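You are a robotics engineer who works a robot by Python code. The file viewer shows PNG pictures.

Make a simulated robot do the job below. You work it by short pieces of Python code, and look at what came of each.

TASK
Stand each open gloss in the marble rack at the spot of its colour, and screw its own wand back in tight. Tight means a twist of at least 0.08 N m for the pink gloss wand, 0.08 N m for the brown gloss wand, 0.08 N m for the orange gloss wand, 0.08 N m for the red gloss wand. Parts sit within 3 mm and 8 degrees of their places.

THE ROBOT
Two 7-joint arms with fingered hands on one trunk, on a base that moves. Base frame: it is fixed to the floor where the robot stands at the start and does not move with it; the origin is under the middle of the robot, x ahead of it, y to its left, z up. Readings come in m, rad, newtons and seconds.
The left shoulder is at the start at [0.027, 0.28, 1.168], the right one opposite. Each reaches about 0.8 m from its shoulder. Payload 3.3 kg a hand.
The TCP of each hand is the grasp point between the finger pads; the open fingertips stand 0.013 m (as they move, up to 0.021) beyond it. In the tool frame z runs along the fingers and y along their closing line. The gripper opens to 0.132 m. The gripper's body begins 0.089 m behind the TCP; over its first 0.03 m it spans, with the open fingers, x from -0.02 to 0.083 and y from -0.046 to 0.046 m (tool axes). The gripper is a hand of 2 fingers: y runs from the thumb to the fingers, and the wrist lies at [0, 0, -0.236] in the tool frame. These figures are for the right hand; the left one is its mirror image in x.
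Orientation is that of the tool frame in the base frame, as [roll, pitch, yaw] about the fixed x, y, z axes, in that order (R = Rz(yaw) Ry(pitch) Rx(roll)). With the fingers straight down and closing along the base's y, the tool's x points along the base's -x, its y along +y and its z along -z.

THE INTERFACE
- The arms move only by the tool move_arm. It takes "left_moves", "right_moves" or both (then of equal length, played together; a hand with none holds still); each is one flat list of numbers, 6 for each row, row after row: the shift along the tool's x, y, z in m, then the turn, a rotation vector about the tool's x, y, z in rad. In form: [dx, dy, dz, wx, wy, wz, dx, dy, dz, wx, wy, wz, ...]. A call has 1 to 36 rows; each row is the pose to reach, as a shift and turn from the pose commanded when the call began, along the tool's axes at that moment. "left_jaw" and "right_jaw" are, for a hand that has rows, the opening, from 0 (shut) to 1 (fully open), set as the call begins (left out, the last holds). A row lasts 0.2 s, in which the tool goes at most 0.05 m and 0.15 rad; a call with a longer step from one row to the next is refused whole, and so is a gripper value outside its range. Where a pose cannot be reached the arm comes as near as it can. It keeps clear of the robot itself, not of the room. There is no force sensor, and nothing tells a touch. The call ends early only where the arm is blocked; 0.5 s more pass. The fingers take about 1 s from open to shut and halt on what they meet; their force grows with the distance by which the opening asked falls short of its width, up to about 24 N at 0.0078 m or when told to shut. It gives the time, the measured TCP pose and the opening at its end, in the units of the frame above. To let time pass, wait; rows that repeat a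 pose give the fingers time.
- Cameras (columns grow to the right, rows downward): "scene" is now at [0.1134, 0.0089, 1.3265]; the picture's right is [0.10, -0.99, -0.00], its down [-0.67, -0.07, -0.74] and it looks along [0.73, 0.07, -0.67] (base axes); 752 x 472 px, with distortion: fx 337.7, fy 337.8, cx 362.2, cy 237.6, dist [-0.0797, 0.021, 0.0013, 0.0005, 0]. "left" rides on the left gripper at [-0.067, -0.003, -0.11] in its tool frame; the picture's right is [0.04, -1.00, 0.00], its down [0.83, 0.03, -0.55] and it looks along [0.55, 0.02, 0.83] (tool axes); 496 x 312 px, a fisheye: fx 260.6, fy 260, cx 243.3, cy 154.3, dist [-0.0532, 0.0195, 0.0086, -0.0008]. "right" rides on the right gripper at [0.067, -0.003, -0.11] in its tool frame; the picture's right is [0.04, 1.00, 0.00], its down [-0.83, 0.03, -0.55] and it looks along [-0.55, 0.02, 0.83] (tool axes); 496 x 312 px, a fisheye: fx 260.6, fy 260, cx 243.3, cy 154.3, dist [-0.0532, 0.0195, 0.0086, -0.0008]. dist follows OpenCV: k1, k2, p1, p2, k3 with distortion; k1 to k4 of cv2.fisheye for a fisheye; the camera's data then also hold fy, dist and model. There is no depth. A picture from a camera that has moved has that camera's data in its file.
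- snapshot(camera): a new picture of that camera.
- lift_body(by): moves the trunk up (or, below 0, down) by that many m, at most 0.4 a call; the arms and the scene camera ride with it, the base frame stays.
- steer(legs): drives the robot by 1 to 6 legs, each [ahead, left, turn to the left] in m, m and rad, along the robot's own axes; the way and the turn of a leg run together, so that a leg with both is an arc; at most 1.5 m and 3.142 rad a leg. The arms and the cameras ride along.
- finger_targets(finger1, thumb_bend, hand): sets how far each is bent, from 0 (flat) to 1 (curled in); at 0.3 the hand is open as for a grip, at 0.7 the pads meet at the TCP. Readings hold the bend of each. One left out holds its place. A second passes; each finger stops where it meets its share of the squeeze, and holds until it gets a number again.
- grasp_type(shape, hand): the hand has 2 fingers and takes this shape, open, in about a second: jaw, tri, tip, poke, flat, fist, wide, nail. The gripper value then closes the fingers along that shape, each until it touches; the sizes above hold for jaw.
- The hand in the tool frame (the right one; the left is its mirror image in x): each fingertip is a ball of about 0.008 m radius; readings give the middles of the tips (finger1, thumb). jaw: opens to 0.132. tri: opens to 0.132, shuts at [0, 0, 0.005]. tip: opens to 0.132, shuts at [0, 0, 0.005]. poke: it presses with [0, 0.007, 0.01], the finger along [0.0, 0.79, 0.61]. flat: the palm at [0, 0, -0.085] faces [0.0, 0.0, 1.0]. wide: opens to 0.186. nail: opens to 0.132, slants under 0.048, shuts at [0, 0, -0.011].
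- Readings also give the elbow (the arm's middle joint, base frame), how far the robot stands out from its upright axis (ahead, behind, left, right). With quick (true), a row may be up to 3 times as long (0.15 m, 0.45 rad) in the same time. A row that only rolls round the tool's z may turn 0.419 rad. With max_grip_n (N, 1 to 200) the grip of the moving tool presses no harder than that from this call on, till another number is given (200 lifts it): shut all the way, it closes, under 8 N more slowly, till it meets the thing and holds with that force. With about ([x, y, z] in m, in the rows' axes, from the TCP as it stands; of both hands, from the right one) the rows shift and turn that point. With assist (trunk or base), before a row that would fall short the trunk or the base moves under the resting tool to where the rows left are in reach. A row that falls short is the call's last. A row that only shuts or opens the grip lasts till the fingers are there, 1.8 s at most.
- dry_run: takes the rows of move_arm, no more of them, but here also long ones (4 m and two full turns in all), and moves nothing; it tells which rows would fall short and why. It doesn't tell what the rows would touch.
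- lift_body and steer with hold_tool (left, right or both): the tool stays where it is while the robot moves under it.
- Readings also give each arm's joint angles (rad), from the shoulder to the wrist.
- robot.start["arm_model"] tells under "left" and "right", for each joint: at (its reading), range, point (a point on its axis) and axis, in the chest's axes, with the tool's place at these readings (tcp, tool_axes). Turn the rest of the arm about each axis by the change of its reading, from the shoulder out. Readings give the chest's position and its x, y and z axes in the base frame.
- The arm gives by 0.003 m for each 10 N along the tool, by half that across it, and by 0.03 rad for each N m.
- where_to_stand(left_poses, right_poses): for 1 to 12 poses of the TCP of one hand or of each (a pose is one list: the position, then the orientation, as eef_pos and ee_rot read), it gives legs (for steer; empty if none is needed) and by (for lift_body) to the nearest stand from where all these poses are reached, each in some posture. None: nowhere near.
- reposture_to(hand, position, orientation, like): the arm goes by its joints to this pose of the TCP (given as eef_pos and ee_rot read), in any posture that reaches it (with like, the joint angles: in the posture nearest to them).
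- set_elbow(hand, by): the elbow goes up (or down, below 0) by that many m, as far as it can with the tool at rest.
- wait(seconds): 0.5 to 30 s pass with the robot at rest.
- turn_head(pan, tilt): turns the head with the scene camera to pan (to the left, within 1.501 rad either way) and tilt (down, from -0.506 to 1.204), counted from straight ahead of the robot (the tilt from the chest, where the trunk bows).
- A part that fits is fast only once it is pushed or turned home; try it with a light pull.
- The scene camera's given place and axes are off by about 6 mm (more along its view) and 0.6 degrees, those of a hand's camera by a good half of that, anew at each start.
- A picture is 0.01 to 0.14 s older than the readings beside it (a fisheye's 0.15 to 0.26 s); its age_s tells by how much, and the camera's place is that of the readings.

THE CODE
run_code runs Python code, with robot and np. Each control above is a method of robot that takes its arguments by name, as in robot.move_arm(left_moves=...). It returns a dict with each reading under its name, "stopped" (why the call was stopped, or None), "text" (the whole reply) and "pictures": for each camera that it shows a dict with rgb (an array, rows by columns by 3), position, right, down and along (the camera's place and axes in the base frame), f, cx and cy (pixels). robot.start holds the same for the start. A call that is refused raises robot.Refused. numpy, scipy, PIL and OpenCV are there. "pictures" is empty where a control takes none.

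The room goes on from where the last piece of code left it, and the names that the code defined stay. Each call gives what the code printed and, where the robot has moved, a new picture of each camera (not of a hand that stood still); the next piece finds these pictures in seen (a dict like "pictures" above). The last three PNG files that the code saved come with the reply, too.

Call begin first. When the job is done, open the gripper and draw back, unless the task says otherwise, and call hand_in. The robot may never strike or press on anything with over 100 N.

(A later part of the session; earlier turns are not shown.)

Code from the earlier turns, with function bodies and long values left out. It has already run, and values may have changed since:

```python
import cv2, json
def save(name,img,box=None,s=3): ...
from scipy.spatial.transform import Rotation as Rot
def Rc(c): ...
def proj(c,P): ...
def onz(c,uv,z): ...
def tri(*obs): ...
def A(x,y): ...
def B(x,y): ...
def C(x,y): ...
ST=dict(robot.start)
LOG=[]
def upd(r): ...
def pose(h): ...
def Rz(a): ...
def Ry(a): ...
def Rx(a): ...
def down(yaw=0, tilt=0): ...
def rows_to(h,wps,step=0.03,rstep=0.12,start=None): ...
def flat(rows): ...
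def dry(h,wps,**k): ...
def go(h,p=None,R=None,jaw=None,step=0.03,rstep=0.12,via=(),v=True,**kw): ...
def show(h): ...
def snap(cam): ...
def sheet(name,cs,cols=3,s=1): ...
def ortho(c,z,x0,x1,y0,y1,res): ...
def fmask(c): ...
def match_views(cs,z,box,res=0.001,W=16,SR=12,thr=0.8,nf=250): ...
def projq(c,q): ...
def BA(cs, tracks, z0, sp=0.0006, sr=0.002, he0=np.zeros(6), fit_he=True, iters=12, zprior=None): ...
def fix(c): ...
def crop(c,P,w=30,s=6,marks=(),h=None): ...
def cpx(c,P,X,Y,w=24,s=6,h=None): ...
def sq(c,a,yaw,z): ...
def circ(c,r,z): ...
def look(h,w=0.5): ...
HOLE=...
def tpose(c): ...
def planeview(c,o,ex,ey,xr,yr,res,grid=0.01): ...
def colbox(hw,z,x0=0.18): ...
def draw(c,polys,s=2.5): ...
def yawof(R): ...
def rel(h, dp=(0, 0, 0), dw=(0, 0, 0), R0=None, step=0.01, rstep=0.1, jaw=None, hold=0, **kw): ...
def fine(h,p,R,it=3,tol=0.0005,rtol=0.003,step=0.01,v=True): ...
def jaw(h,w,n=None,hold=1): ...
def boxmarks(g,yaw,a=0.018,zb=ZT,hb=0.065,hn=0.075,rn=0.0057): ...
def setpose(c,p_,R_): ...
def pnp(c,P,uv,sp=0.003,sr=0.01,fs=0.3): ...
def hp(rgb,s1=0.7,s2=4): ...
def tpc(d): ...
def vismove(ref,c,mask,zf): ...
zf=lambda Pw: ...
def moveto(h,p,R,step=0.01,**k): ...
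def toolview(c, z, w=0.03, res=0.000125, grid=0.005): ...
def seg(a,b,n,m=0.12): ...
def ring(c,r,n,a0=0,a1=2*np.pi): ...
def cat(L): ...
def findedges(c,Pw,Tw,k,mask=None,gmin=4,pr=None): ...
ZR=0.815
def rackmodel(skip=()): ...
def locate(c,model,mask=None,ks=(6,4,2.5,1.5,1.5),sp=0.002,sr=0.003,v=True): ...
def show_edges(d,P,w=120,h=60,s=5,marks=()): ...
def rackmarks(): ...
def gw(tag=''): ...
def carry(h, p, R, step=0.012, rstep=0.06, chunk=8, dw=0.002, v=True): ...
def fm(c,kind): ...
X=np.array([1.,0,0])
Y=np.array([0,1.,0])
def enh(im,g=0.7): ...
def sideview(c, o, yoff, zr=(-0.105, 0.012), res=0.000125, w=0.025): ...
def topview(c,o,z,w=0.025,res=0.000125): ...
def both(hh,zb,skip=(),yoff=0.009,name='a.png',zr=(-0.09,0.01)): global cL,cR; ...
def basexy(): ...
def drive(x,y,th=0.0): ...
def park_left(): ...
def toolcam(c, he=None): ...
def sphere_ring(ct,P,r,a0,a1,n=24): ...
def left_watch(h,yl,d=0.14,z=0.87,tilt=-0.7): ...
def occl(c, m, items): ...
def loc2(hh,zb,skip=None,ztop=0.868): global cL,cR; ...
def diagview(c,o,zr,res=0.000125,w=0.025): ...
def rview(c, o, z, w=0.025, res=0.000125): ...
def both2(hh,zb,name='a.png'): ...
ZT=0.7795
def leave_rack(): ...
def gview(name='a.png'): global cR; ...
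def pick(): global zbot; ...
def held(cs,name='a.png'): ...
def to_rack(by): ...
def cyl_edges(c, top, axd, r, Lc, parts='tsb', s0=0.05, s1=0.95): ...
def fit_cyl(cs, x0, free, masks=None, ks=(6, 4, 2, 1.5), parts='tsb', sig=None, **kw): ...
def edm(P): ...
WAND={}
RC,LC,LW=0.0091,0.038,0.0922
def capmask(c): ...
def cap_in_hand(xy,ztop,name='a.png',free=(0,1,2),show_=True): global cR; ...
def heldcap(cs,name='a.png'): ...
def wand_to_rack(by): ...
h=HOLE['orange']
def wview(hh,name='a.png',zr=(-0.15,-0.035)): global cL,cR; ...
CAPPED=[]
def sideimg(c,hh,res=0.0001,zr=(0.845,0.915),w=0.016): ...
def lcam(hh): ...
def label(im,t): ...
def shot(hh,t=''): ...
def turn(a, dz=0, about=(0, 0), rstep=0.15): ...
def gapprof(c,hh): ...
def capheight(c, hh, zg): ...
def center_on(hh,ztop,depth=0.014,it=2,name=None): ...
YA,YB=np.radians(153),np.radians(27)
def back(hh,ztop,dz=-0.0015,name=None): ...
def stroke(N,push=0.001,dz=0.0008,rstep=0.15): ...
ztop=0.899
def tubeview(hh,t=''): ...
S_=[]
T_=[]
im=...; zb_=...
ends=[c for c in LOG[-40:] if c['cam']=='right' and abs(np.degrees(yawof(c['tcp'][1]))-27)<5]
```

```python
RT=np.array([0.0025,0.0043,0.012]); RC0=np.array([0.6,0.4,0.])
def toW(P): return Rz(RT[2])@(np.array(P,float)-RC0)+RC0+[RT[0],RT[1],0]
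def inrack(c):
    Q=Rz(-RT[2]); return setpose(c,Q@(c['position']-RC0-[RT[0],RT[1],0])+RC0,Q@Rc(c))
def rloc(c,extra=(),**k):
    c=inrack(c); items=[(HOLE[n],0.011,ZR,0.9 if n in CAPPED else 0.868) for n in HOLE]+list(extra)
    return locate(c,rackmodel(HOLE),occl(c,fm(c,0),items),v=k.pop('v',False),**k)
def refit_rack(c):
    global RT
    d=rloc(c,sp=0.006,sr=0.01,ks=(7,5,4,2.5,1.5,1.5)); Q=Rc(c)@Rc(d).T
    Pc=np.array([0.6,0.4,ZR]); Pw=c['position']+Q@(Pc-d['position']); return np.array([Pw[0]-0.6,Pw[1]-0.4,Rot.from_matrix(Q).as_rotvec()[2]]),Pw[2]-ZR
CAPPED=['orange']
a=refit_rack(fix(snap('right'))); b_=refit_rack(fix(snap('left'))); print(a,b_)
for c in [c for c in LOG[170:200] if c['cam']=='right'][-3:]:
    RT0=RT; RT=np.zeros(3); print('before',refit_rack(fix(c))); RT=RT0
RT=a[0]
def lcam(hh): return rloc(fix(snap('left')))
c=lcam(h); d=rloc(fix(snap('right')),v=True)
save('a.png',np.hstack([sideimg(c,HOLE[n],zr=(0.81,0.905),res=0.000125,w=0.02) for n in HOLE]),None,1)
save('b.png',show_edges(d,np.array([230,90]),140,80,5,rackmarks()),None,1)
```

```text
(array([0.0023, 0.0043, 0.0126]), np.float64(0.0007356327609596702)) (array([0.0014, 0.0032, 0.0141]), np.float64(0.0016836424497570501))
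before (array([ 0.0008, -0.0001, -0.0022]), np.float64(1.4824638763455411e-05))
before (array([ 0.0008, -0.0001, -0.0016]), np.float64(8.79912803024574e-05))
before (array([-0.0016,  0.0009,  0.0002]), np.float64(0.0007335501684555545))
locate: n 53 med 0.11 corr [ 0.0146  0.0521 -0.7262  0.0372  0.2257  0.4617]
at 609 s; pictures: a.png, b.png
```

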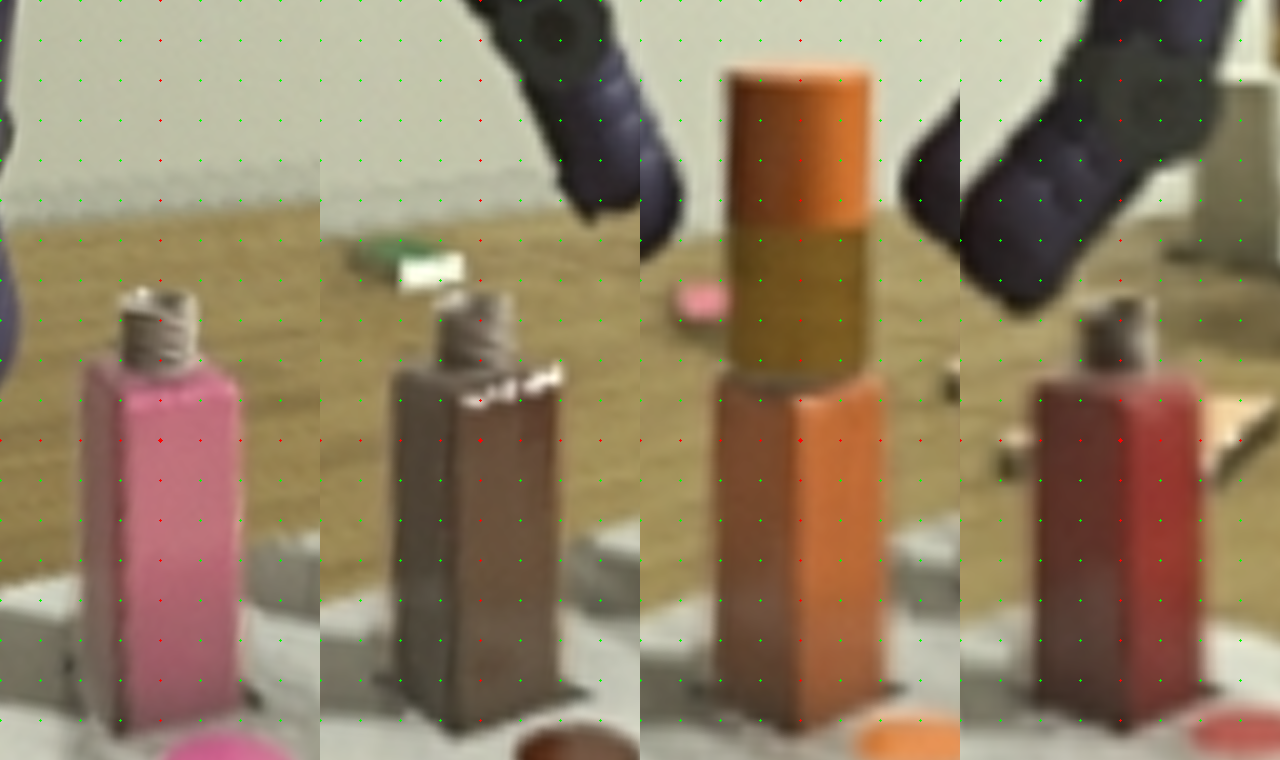

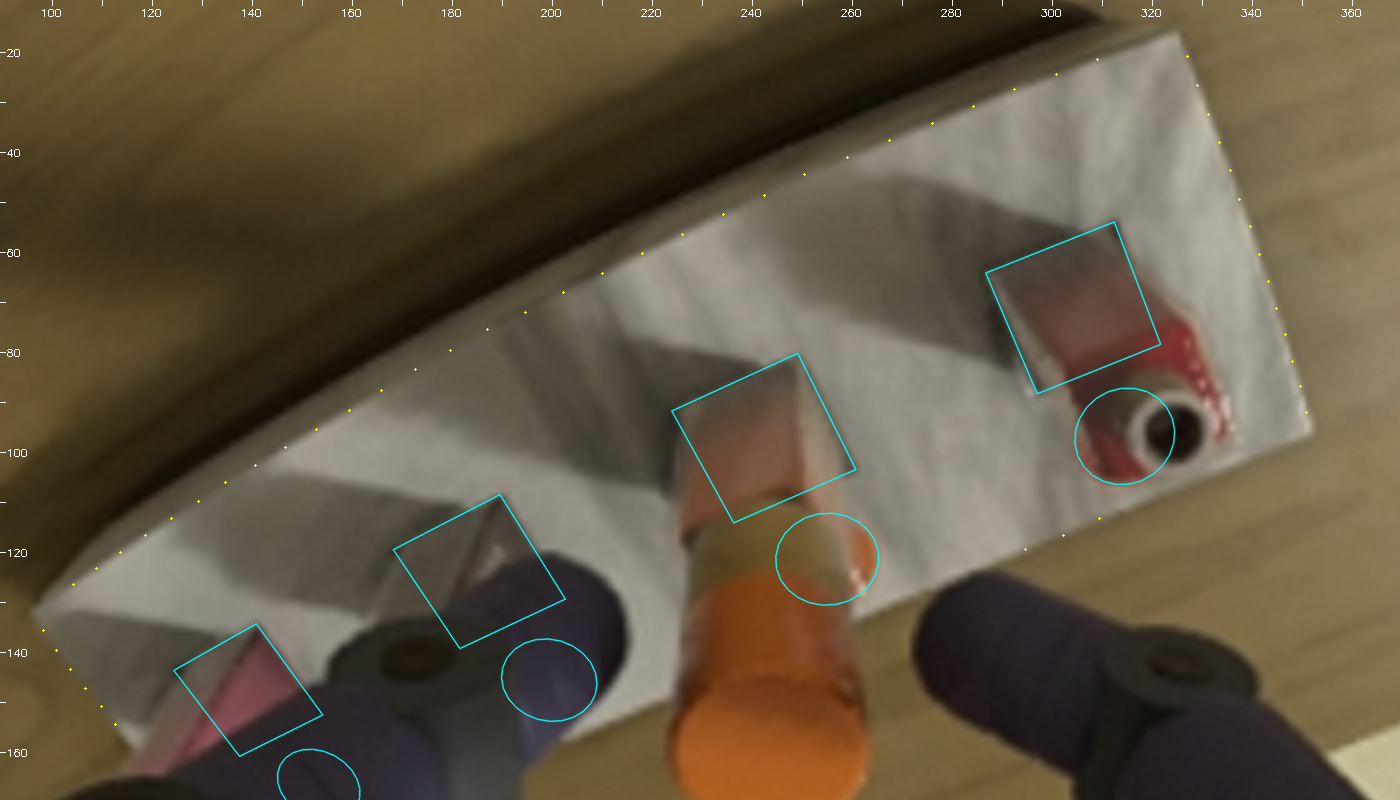

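```python
def capT(c,x0,free=(0,1,2),parts='tsb',ks=(5,3,2,1.5)):
    # cap pose in the tool frame (flip so that the axis points along -z for the fitter)
    ct=toolcam(c.get('raw',c)); F=np.diag([1.,-1,-1]); cf=setpose(ct,F@ct['position'],F@Rc(ct))
    x,med,ed=fit_cyl([cf],[x0[0],-x0[1],-x0[2],RC,LC,0,0],free,parts=parts,ks=ks,sig=[0.01,0.01,0.001,0.002,0.005,0.05,0.05])
    return F@x[:3],med,crop(cf,x[:3]-[0,0,0.017],40,4,[q for q in np.split(ed(cf,x)[0],[18] if parts=='tb' else [18,26,34]) if len(q)>1],h=50)
def center2(n,ztop,depth=0.014,it=3,tol=0.0005):
    for i in range(it+1):
        c=fix(look('right')); d=rloc(c,extra=[(HOLE[n],0.012,0.86,0.9)]); pt,Rt=tpc(d); g0=Rt.T@(np.array([*HOLE[n][:2],ztop])-pt)
        t,med,im=capT(c,g0); dz=t[2]+depth
        print('  cap in tool',t*1000,'rack guess',g0*1000,'med %.2f'%med,'yaw %.1f'%np.degrees(yawof(Rt)))
        if (np.hypot(*t[:2])<tol and abs(dz)<0.0015) or i==it: break
        k=0.7 if np.hypot(*t[:2])<0.002 else 0.85
        rel('right',Rt@np.array([t[0]*k,t[1]*k,dz*0.8]),Rot.from_matrix(down(yawof(Rt))@Rt.T).as_rotvec()*(0.6 if i==0 else 0),R0=Rt,step=0.002)
    return t,im
def yawnow(): return yawof(pose('right')[1])%(2*np.pi)
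def camyaw(c): return yawof(tpose(c)[1])
turn(yawnow()-np.radians(105),0,rstep=0.3)
t0,im=center2('orange',0.8957)
jaw('right',0.024); jaw('right',0,12); rel('right',[0,0,-0.0005]); ims=[]
def st(tag,n):
    c=fix(look('right')); t,med,im=capT(c,t0,free=(0,1),parts='tb'); d=rloc(c,extra=[(HOLE[n],0.012,0.86,0.9)])
    print(tag,'cap',t[:2]*1000,'yaw read %.4f vis %.4f'%(camyaw(c),yawof(tpc(d)[1])),'w',ST['right_gripper_width'],'q7',ST['right_joint angles'][6])
    ims.append(np.vstack([label(im,tag),enh(rview(d,HOLE[n],0.8565,w=0.02)[:320,:320])])); return t,c
st('closed','orange')
for i in range(3):
    turn(np.radians(5),rstep=0.03); st('t%d'%(5*i+5),'orange')
sheet('a.png',ims,4)
```

```text
cap in tool [ -0.3249   1.0849 -12.3645] rack guess [ -1.3156   0.4713 -11.1566] med 0.20 yaw 104.5
  cap in tool [ -0.6215   0.6359 -13.77  ] rack guess [ -1.1861  -0.1495 -12.9278] med 0.27 yaw 104.7
  cap in tool [ -0.267    0.3612 -14.4626] rack guess [ -1.0188  -0.439  -13.5179] med 0.36 yaw 104.6
width 0.0234 [[0.0005, 0.0173, 0.0034], [-0.001, -0.0189, 0.004]]
width 0.016 [[-0.0005, 0.0149, 0.0034], [0.0, -0.0157, 0.0036]]
closed cap [-0.7975  1.0379] yaw read 1.8375 vis 1.8263 w 0.016 q7 -0.85
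t5 cap [-0.6667  0.9477] yaw read 1.7497 vis 1.7394 w 0.016 q7 -0.763
t10 cap [-0.7412  0.9348] yaw read 1.6659 vis 1.6555 w 0.016 q7 -0.693
t15 cap [-0.7211  1.072 ] yaw read 1.5796 vis 1.5692 w 0.016 q7 -0.614
at 619 s; pictures: scene, right, a.png
```

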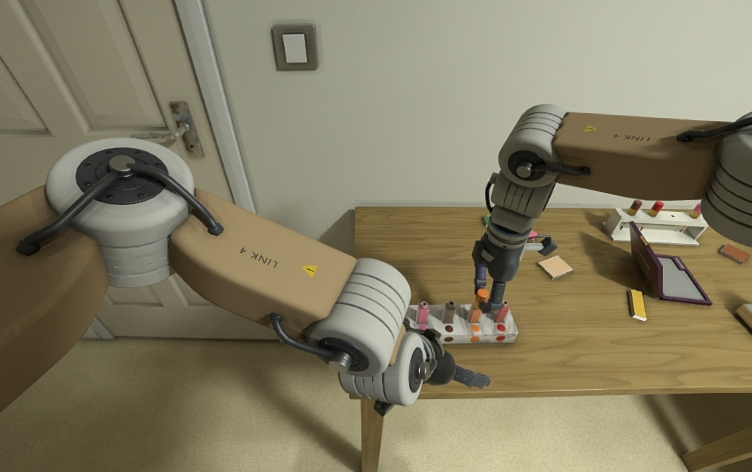

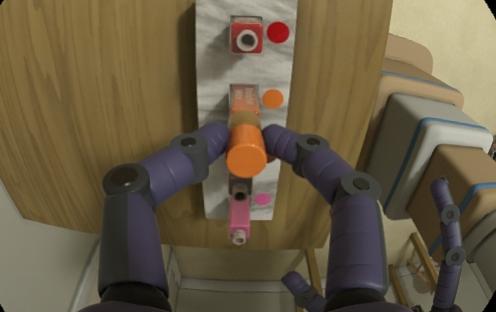

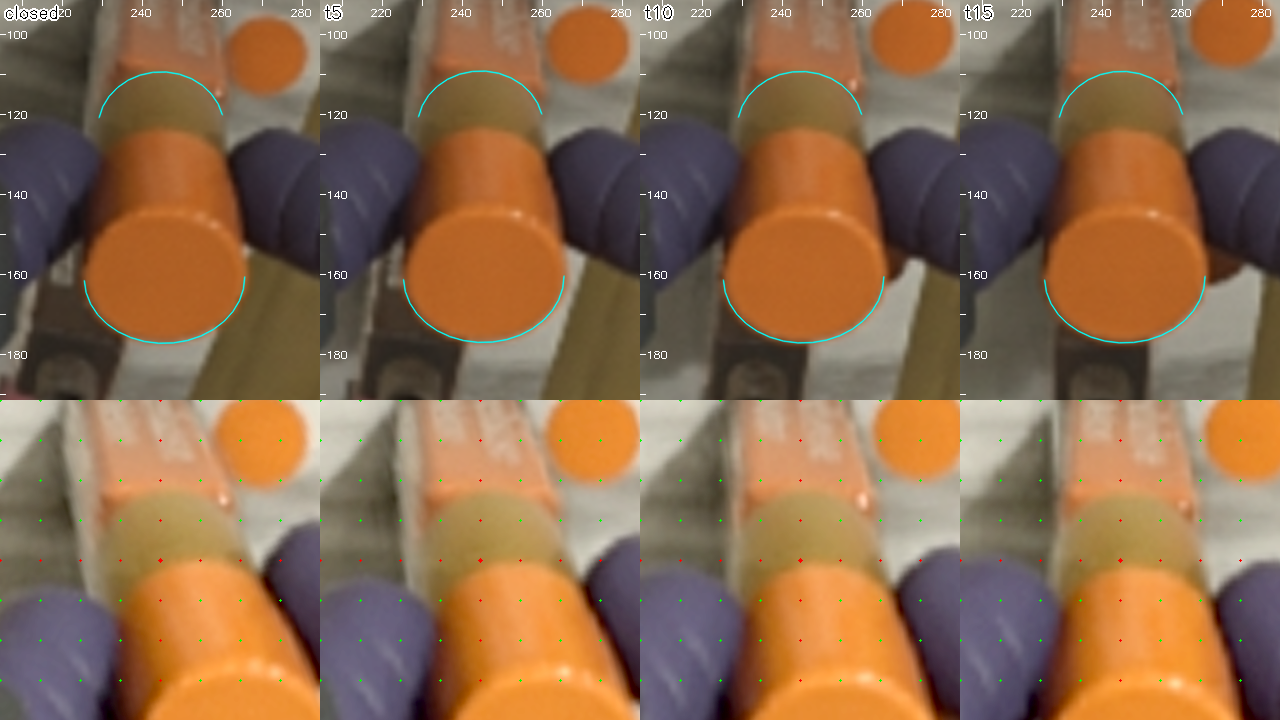

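```python
ims=[]
for i in range(2):
    turn(np.radians(5),rstep=0.03); t,c0=st('t%d'%(5*i+20),'orange')
    if np.hypot(*(t[:2]-t0[:2]))>0.002: break
def fineyaw(ca,cb):
    # yaw change between two right pictures from the background (pure small motion)
    m=fm(ca,0); cv2.rectangle(m,(215,75),(280,200),0,-1); m=cv2.erode(m,np.ones((15,15),np.uint8)); cv2.fillPoly(m,[np.array([[150,105],[340,105],[420,170],[420,312],[70,312],[70,170]])],0)
    g0=hp(ca['rgb']); pts=cv2.goodFeaturesToTrack(g0,400,0.01,5,mask=m,blockSize=7)
    p1,s_,_=cv2.calcOpticalFlowPyrLK(g0,hp(cb['rgb']),pts,None,winSize=(15,15),maxLevel=2)
    P=np.array([onz(ca,q,ZT) for q in pts[:,0]]); R_=np.array([onz(ca,q,ZR) for q in pts[:,0]]); F_=np.array([onz(ca,q,0) for q in pts[:,0]])
    onr=(R_[:,0]>0.565)&(R_[:,0]<0.637)&(R_[:,1]>0.3)&(R_[:,1]<0.512); P[onr]=R_[onr]
    off=(P[:,0]<0.474)|(P[:,1]>0.613); far=np.linalg.norm(F_-ca['position'],axis=1)>3; P[off]=F_[off]
    k=(s_[:,0]==1)&~onr&~(off&(far|(F_[:,0]<0.45)&(F_[:,1]>0.3)))&(P[:,0]<1.0)
    d,e=pnp(ca,P[k],p1[k,0],fs=0.1); return Rot.from_matrix(Rc(d)@Rc(ca).T).as_rotvec()[2],k.sum(),np.median(e)
jaw('right',0.026); t,c1=st('open','orange')
print('spring-forward read %.4f'%(camyaw(c1)-camyaw(c0)),'image',fineyaw(c0,c1))
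c=lcam(h); print('band',capheight(c,h,0.8957))
sheet('a.png',ims,3)
```

```text
t20 cap [-1.267   1.2188] yaw read 1.4916 vis 1.4820 w 0.016 q7 -0.515
t25 cap [-2.4486  0.9727] yaw read 1.4035 vis 1.3921 w 0.0149 q7 -0.436
width 0.0253 [[-0.0005, 0.0205, 0.0045], [0.001, -0.0214, 0.0049]]
open cap [0.0253 0.8602] yaw read 1.4020 vis 1.3912 w 0.0258 q7 -0.435
spring-forward read -0.0015 image (np.float64(6.320691681580417e-05), np.int64(21), np.float64(0.19960883875347732))
band 0.8764533653174638
at 624 s; pictures: scene, right, a.png
```

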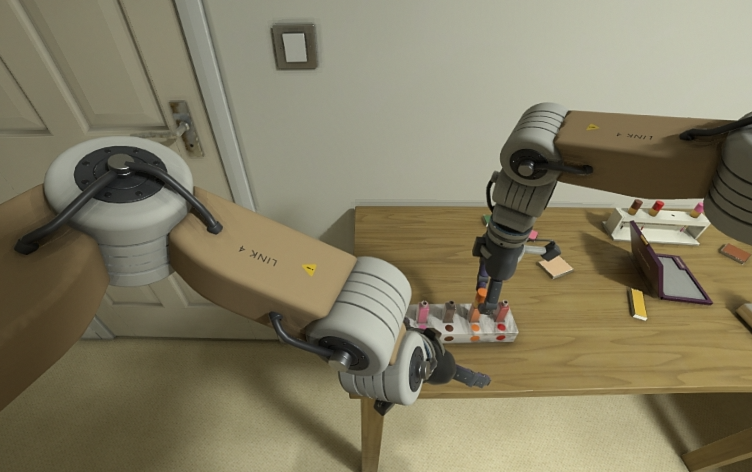

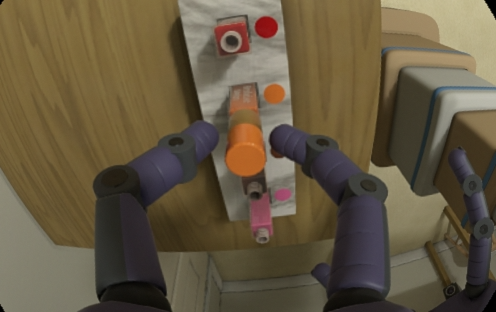

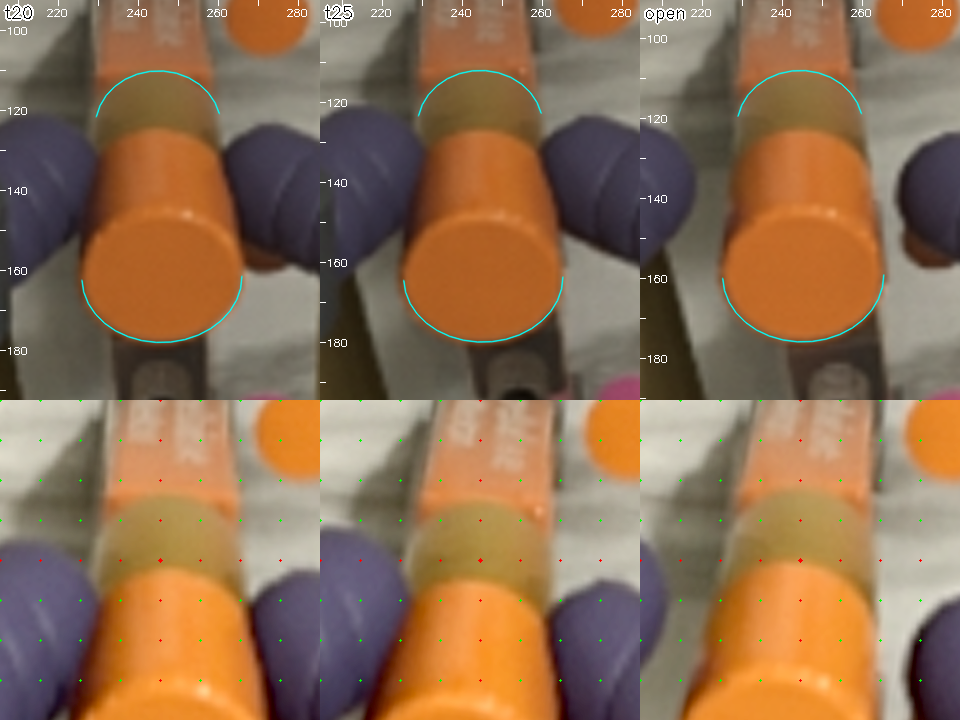

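```python
turn(yawnow()-np.radians(90),-0.007,rstep=0.1)
t0,im=center2('orange',0.8957,depth=0.007,it=2)
def zvis(n):
    c=fix(look('right')); d=rloc(c,extra=[(HOLE[n],0.012,0.86,0.9)]); return tpc(d)[0][2],tpc(c)[0][2],c
za=zvis('orange'); rel('right',[0,0,-0.002],step=0.001); zb2=zvis('orange'); print('free step',(za[0]-zb2[0])*1000,(za[1]-zb2[1])*1000)
jaw('right',0.024); jaw('right',0,12); z0=zvis('orange'); S_=[label(sideimg(lcam(h),h),'0')]; tt=capT(z0[2],[0,0,-0.009])[0]
for i in range(1,6):
    rel('right',[0,0,-0.002],step=0.001); z1=zvis('orange'); tt=capT(z1[2],tt)[0]
    print('cmd',2*i,'moved vis %.2f read %.2f'%((z0[0]-z1[0])*1000,(z0[1]-z1[1])*1000),'cap',tt*1000,ST['right_fingertips'],ST['right_gripper_width']); S_.append(label(sideimg(lcam(h),h),str(2*i)))
    if np.hypot(*tt[:2])>0.003: break
sheet('a.png',S_,6,0.75)
```

```text
cap in tool [ 0.0182  0.4608 -6.8594] rack guess [-1.2856  0.0846 -5.5347] med 0.23 yaw 89.5
free step 2.469592571268775 2.277962994596927
width 0.0246 [[0.0, 0.0196, 0.0053], [0.001, -0.0214, 0.0049]]
width 0.0161 [[0.0002, 0.0152, 0.0046], [-0.0005, -0.0145, 0.0044]]
cmd 2 moved vis 1.62 read 2.00 cap [-0.1463  1.1748 -9.7153] [[0.0002, 0.0152, 0.0046], [-0.0005, -0.0145, 0.0044]] 0.016
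cmd 4 moved vis 1.83 read 2.30 cap [ -0.0336   1.1495 -10.1273] [[0.0001, 0.0149, 0.0041], [-0.0005, -0.0145, 0.0044]] 0.0161
cmd 6 moved vis 2.42 read 1.73 cap [ -0.1726   1.1756 -10.2913] [[0.0001, 0.0149, 0.0041], [0.0, -0.0135, 0.0034]] 0.0162
cmd 8 moved vis 3.02 read 2.47 cap [ -0.1314   1.3343 -10.952 ] [[0.0001, 0.0149, 0.0041], [0.0, -0.0135, 0.0034]] 0.0171
cmd 10 moved vis 3.84 read 3.50 cap [  0.1932   1.3304 -12.1272] [[0.0001, 0.0149, 0.0041], [0.0, -0.0135, 0.0034]] 0.0177
at 634 s; pictures: scene, right, a.png
```

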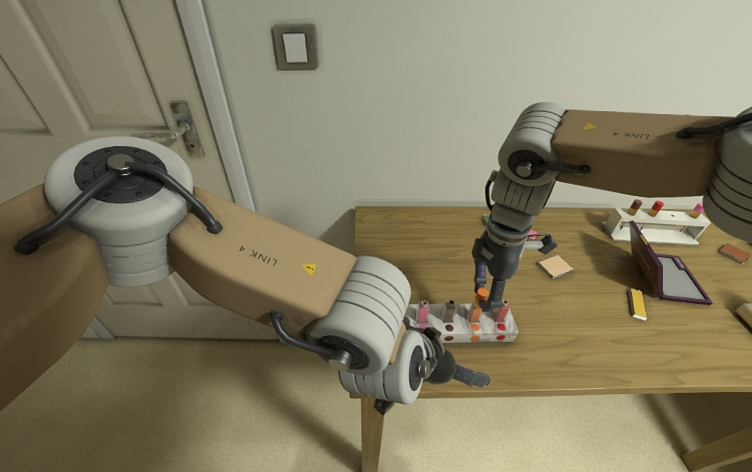

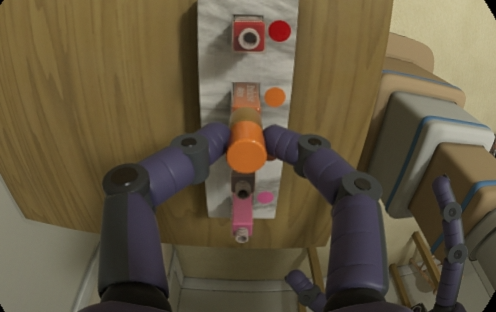

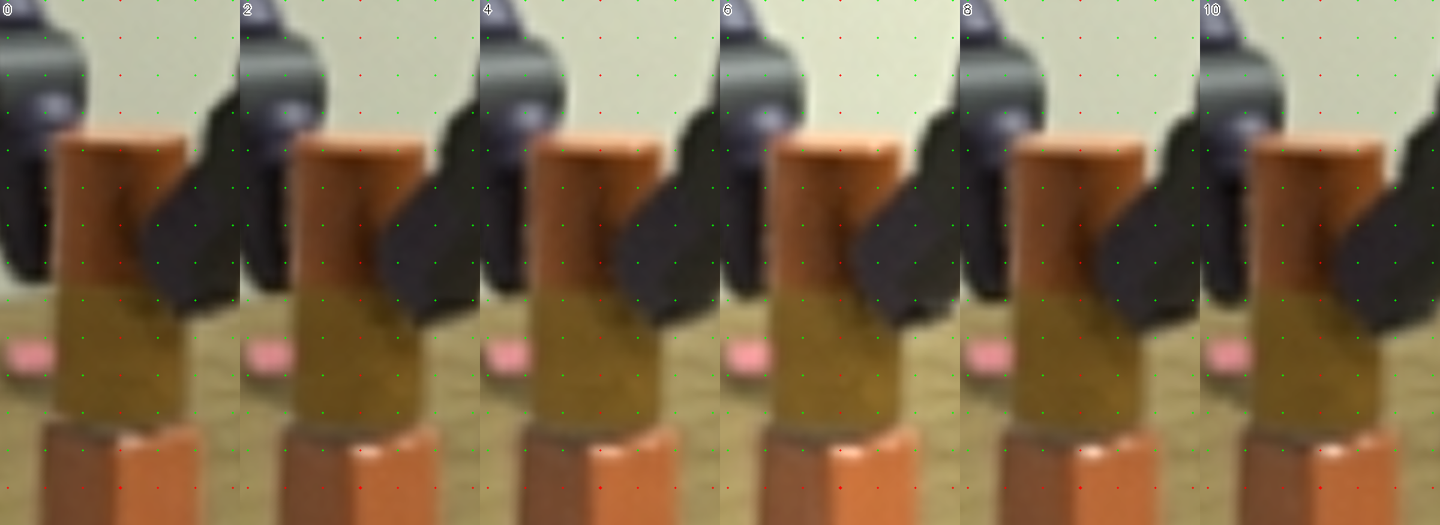

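```python
rel('right',[0,0,+0.005])
print(pose('right') if callable(pose) else None)
jaw('right',0.032)
import inspect
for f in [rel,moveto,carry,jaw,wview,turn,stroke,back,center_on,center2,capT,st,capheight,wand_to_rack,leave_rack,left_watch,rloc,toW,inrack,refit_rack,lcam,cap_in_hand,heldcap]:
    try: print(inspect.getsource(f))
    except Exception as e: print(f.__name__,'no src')
```

```text
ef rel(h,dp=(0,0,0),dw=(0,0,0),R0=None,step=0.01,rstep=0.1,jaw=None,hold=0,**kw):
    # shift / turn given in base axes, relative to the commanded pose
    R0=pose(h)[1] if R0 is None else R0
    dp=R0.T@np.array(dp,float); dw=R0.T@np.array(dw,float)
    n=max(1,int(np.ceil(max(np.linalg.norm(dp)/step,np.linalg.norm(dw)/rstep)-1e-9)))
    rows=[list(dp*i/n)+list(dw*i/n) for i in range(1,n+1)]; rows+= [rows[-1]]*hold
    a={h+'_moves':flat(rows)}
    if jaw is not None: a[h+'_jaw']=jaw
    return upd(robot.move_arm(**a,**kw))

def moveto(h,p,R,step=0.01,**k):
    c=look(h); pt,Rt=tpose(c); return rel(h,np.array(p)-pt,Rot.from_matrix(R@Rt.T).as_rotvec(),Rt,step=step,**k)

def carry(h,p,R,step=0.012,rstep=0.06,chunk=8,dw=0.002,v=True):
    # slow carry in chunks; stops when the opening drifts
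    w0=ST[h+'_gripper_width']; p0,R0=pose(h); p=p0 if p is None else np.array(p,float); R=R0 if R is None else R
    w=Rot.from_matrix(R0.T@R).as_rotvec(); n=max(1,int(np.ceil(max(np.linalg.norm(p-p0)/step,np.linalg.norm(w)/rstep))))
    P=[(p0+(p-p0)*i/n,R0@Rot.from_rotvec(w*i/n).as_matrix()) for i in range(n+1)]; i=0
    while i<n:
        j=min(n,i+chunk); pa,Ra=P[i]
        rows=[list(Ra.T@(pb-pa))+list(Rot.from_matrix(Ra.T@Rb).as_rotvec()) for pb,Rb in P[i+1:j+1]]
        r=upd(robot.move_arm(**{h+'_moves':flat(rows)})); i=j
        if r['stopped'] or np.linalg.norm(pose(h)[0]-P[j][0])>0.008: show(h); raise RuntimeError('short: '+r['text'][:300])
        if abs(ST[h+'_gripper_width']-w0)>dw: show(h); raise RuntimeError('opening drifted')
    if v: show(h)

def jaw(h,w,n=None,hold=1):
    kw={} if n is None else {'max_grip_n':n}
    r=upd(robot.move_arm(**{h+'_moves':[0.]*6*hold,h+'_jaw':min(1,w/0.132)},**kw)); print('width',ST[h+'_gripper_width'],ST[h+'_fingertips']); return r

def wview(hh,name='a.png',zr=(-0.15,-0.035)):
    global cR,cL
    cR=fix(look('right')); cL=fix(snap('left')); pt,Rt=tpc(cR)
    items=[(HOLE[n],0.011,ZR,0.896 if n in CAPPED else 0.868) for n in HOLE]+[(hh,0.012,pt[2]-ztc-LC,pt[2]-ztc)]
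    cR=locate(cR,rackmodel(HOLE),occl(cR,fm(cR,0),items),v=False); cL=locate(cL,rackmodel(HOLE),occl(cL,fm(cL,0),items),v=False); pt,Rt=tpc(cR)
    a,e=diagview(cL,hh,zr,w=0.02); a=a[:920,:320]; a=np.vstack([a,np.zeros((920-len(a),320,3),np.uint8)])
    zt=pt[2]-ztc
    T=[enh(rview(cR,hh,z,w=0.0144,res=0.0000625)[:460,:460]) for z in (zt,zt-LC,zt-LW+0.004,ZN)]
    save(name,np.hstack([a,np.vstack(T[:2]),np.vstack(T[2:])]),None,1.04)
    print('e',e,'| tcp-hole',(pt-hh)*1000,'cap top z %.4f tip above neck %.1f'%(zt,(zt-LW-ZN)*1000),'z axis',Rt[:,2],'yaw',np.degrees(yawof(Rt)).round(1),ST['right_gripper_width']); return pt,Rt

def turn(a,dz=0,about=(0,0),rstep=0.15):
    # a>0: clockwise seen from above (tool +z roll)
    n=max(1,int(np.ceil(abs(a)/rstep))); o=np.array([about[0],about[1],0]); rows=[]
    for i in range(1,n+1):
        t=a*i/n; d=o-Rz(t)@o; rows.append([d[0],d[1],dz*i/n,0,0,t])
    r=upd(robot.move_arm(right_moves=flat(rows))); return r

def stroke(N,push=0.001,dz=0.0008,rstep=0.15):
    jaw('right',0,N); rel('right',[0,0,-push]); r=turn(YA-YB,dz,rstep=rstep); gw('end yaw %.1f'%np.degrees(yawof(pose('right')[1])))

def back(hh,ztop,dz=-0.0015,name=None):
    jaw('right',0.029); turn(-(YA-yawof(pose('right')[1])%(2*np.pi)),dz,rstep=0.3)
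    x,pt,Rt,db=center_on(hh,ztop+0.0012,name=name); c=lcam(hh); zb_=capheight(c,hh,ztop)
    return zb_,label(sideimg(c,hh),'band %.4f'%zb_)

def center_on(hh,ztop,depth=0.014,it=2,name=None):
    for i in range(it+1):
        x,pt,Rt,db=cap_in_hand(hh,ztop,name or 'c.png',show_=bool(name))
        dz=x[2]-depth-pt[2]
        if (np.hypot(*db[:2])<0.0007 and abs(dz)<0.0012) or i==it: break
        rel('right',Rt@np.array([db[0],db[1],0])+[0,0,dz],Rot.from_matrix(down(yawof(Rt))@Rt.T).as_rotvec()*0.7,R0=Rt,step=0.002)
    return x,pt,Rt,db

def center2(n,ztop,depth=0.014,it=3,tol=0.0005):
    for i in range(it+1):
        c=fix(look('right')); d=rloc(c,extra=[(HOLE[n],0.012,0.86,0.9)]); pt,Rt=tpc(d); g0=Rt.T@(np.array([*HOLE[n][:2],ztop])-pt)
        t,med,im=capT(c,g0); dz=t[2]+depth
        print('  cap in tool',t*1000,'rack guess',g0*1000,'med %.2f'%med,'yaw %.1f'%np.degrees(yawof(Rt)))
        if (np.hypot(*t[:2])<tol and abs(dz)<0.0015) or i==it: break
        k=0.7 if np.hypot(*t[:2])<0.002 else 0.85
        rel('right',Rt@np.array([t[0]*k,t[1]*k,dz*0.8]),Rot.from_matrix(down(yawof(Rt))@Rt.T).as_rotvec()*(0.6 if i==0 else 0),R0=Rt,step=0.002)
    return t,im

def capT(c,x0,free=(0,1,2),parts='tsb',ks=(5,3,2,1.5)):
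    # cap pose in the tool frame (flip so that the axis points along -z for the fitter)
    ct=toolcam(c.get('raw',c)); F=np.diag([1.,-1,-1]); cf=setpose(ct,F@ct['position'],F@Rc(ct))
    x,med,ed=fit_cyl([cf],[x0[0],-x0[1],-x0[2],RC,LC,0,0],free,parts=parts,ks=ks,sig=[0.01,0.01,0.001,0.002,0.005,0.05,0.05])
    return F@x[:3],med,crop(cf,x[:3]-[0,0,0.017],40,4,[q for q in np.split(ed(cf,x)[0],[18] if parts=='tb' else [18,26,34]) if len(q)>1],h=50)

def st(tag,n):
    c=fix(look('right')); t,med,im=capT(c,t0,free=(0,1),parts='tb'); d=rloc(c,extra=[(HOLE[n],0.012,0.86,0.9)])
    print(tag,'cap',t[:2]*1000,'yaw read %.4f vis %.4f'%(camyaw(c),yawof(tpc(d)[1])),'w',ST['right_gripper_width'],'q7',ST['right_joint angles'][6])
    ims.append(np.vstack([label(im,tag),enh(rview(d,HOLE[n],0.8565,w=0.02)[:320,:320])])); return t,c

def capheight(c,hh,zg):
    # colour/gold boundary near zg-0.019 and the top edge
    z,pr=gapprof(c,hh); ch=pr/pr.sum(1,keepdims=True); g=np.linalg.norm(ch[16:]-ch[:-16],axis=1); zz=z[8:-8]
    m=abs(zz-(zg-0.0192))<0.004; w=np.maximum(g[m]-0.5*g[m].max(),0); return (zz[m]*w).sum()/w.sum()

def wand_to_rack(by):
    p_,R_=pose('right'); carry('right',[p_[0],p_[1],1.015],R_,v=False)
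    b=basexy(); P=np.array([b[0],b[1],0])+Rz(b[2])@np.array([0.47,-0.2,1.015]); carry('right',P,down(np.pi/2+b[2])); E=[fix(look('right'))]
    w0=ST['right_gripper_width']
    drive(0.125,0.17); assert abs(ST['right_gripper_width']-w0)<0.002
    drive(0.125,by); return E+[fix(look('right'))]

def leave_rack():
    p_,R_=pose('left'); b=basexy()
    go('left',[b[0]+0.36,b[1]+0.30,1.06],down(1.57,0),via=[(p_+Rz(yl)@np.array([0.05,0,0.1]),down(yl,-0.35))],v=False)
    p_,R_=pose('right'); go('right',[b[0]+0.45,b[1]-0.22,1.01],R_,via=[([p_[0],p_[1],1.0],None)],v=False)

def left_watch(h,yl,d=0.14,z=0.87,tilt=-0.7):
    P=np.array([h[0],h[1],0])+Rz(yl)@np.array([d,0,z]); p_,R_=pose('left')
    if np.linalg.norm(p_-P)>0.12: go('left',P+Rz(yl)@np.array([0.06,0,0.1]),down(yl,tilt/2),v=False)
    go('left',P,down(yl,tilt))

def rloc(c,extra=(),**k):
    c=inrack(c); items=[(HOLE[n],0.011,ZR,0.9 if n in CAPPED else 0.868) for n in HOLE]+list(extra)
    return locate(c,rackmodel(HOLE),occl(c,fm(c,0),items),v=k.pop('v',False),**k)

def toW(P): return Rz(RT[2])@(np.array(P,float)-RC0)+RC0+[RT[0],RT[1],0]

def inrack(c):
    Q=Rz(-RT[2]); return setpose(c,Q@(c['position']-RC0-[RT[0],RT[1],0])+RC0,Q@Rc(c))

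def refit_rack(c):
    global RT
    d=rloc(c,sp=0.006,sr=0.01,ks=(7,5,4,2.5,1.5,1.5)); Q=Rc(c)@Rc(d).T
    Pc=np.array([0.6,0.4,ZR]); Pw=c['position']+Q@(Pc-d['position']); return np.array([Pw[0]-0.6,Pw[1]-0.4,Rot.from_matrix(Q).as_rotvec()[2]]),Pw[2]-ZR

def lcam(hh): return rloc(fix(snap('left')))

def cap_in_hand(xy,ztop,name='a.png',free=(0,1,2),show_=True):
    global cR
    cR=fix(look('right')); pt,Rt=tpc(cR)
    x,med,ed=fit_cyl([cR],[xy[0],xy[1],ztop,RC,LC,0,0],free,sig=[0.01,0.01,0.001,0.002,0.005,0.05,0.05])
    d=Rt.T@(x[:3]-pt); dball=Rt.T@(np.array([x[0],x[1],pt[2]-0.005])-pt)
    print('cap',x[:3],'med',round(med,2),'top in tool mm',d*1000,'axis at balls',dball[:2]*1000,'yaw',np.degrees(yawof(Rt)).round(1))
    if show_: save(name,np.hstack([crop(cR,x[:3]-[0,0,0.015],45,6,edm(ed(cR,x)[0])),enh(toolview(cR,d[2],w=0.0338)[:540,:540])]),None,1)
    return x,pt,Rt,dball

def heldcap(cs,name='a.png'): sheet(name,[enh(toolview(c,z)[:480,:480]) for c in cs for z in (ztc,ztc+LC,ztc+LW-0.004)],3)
at 636 s; pictures: scene, right
```

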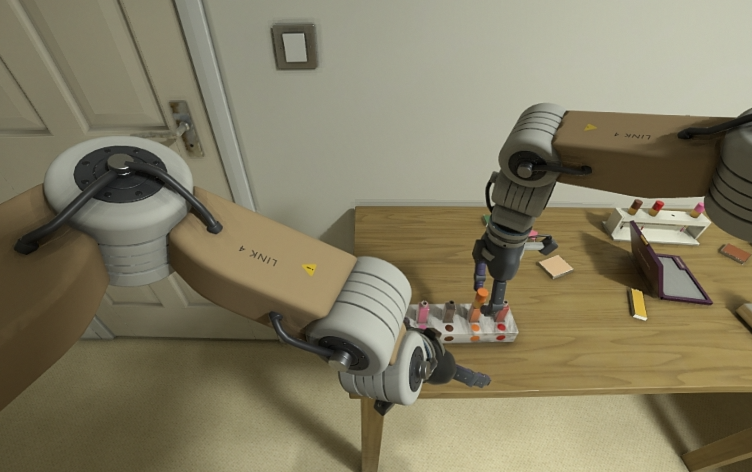

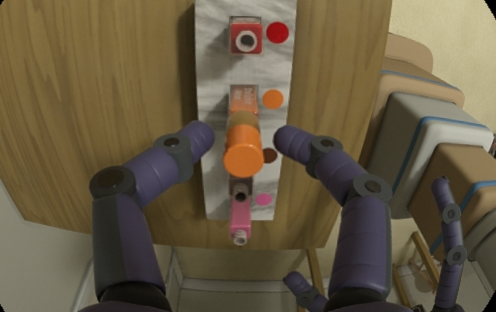

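```python
print(CAPPED, RT, HOLE, WAND)
rel('right',[0,0,0.045],step=0.01)
c=fix(look('right')); print(refit_rack(c))
cl=lcam(HOLE['orange']); print('band',capheight(cl,HOLE['orange'],0.8957))
save('a.png',np.hstack([sideimg(cl,HOLE['orange'])]),None,1)
```

```text
['orange'] [0.0023 0.0043 0.0126] {'pink': array([0.5994, 0.4768, 0.815 ]), 'brown': array([0.5994, 0.4268, 0.815 ]), 'orange': array([0.5994, 0.3766, 0.815 ]), 'red': array([0.5994, 0.3266, 0.815 ])} {'pink': array([ 0.8816, -0.2618,  0.886 ,  0.0092,  0.0369,  0.    ,  0.    ]), 'orange': array([ 0.8823, -0.2041,  0.886 ,  0.0091,  0.0378,  0.    ,  0.    ]), 'red': array([ 0.8871, -0.1508,  0.8858,  0.009 ,  0.0379,  0.    ,  0.    ]), 'brown': array([ 0.8907, -0.0963,  0.8861,  0.009 ,  0.0384,  0.    ,  0.    ])}
(array([0.0007, 0.0033, 0.0099]), np.float64(0.0017476655376973405))
band 0.8762370016158365
at 638 s; pictures: scene, right, a.png
```

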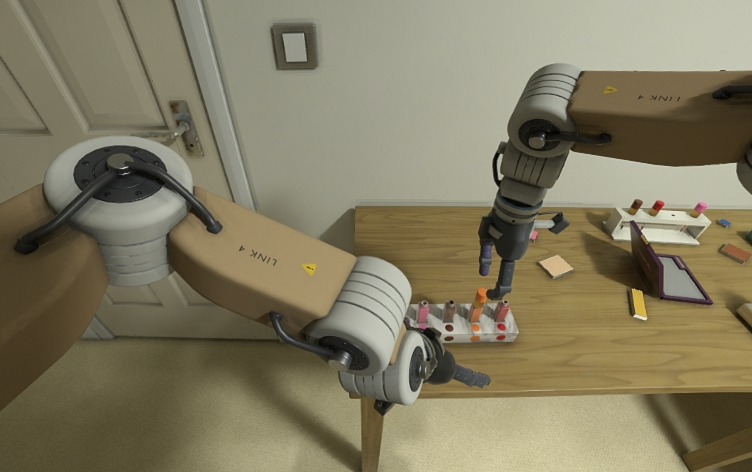

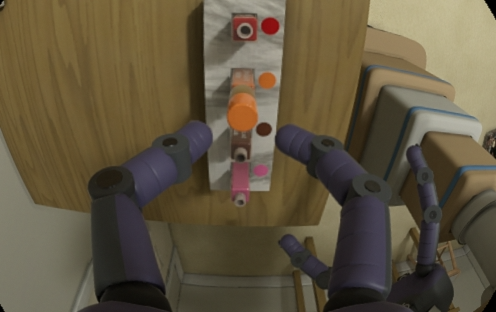

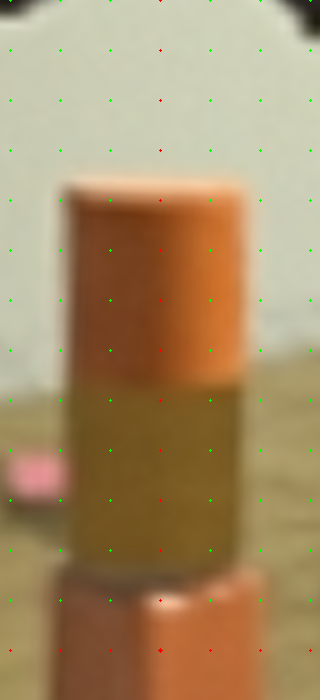

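```python
RT=np.array([0.0015,0.0038,0.011])
leave_rack(); drive(0.125,0.05); drive(0.27,0.0,0.45)
n='red'; w=WAND[n]
go('right',[w[0],w[1],0.95],down(np.pi/2),jaw=0.036/0.132)
x,pt,Rt,db=cap_in_hand(w,w[2])
```

```text
base [0.1235, 0.0515, -0.001] [0.514, 0.296, 0.514, 0.42] w 0.0317
base [0.2764, 0.0319, 0.447] [0.515, 0.308, 0.512, 0.421] w 0.0317
right p [ 0.8883 -0.1519  0.9479] z [-0.0006 -0.001  -1.    ] yaw 1.573 w 0.0359 q [2.002, 0.635, -2.342, 1.148, -1.223, 0.506, -0.649] t 650.5
cap [ 0.886  -0.1517  0.8881] med 0.16 top in tool mm [ 0.0663 -0.3226 61.2107] axis at balls [ 0.1236 -0.3033] yaw 90.2
at 651 s; pictures: scene, right, left, a.png
```

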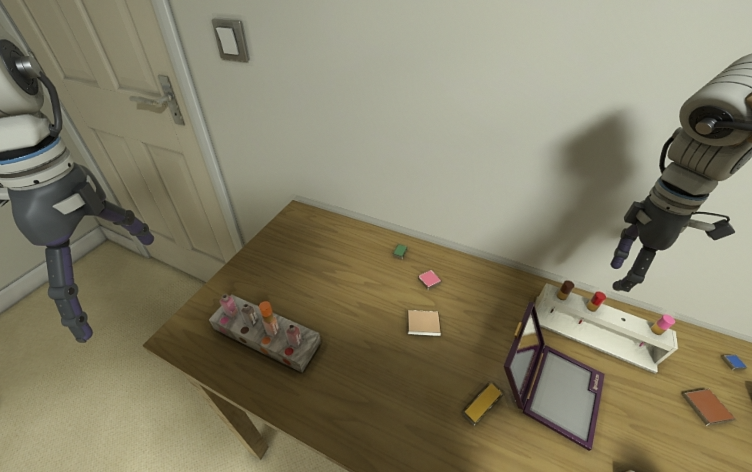

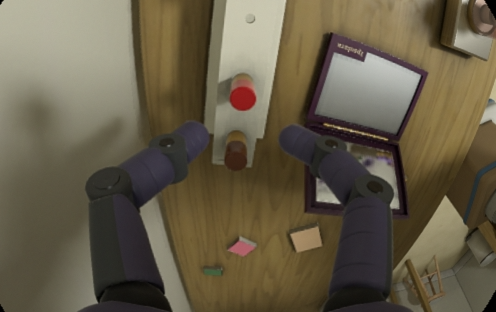

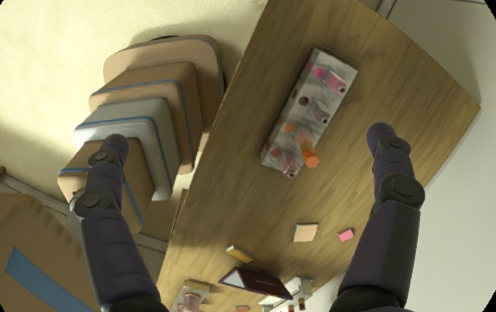

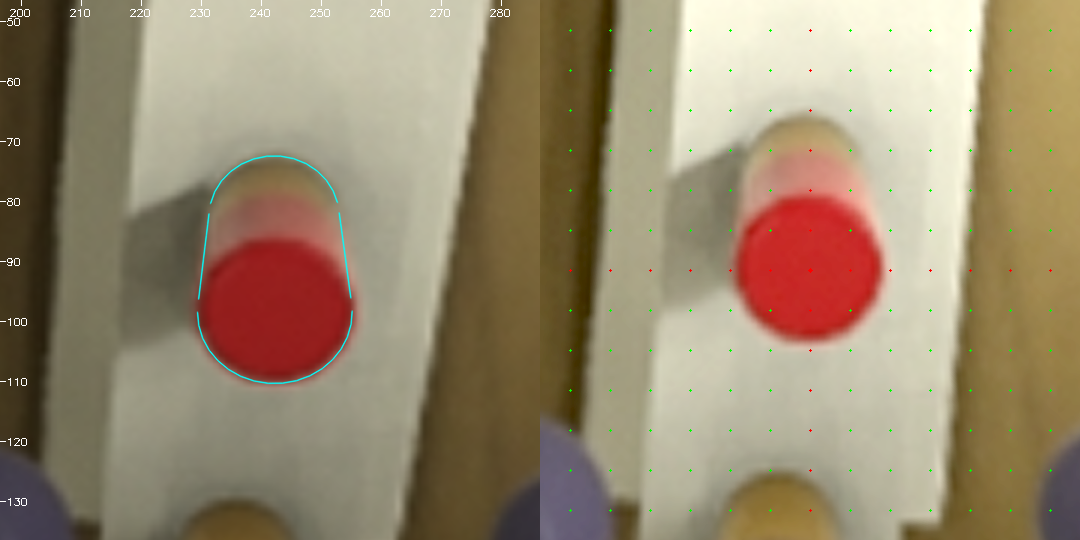

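```python
moveto('right',[x[0],x[1],0.905],down(np.pi/2))
x,pt,Rt,db=cap_in_hand(w,w[2])
rel('right',Rt@np.array([db[0],db[1],0])+[0,0,w[2]-0.014-pt[2]],R0=Rt,step=.005)
x,pt,Rt,db=cap_in_hand(w,w[2]); print(pt)
```

```text
cap [ 0.8882 -0.1526  0.8874] med 0.21 top in tool mm [-1.3179 -0.3832 17.4686] axis at balls [-1.3147 -0.3878] yaw 89.8
cap [ 0.8867 -0.1507  0.8872] med 0.28 top in tool mm [ -0.2099   1.5094 -14.3303] axis at balls [-0.2383  1.514 ] yaw 89.6
[ 0.8882 -0.1509  0.8729]
at 656 s; pictures: scene, right, a.png
```

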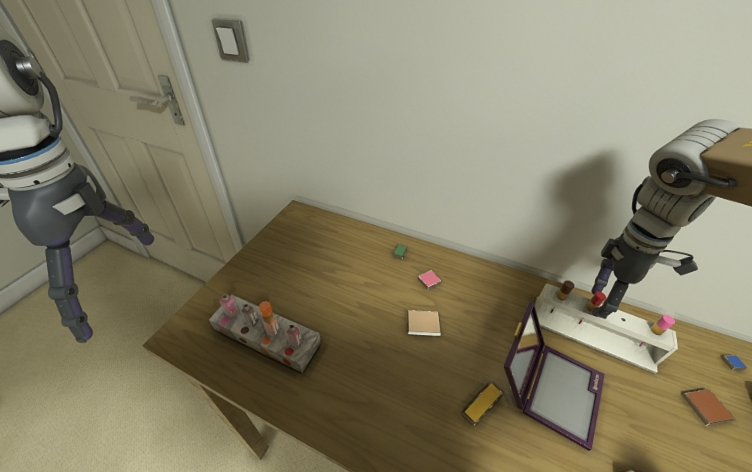

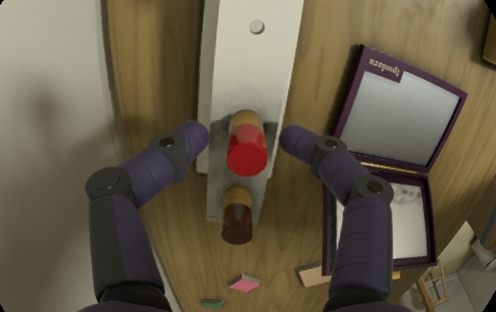

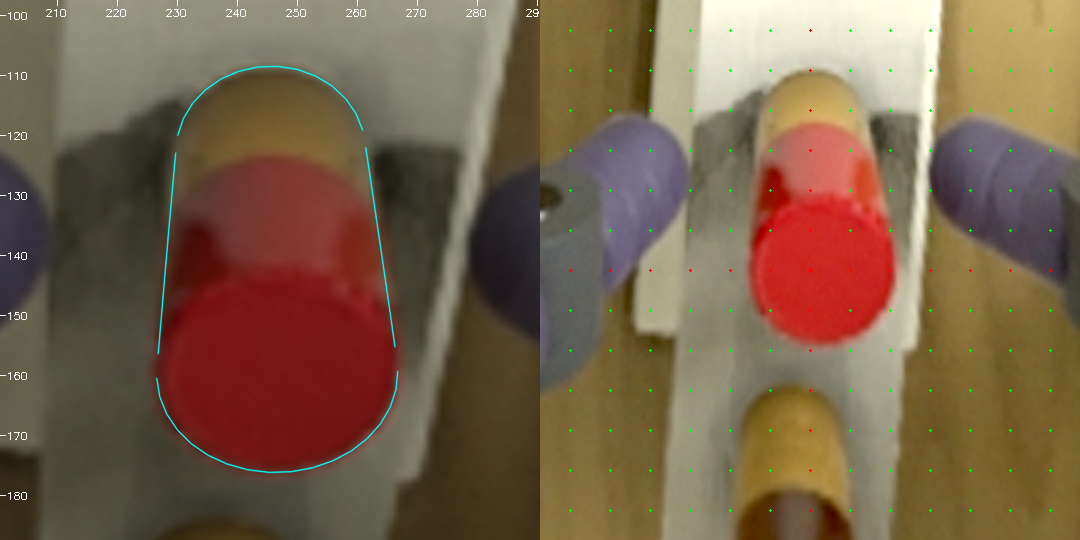

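```python
rel('right',Rt@np.array([db[0]*0.7,db[1]*0.75,0]),R0=Rt,step=.002)
x,pt,Rt,db=cap_in_hand(w,w[2]); print(pt)
```

```text
cap [ 0.8867 -0.1508  0.8874] med 0.33 top in tool mm [  0.1873   1.0058 -14.0623] axis at balls [0.16   1.0111] yaw 89.6
[ 0.8877 -0.1506  0.8733]
at 657 s; pictures: scene, a.png
```

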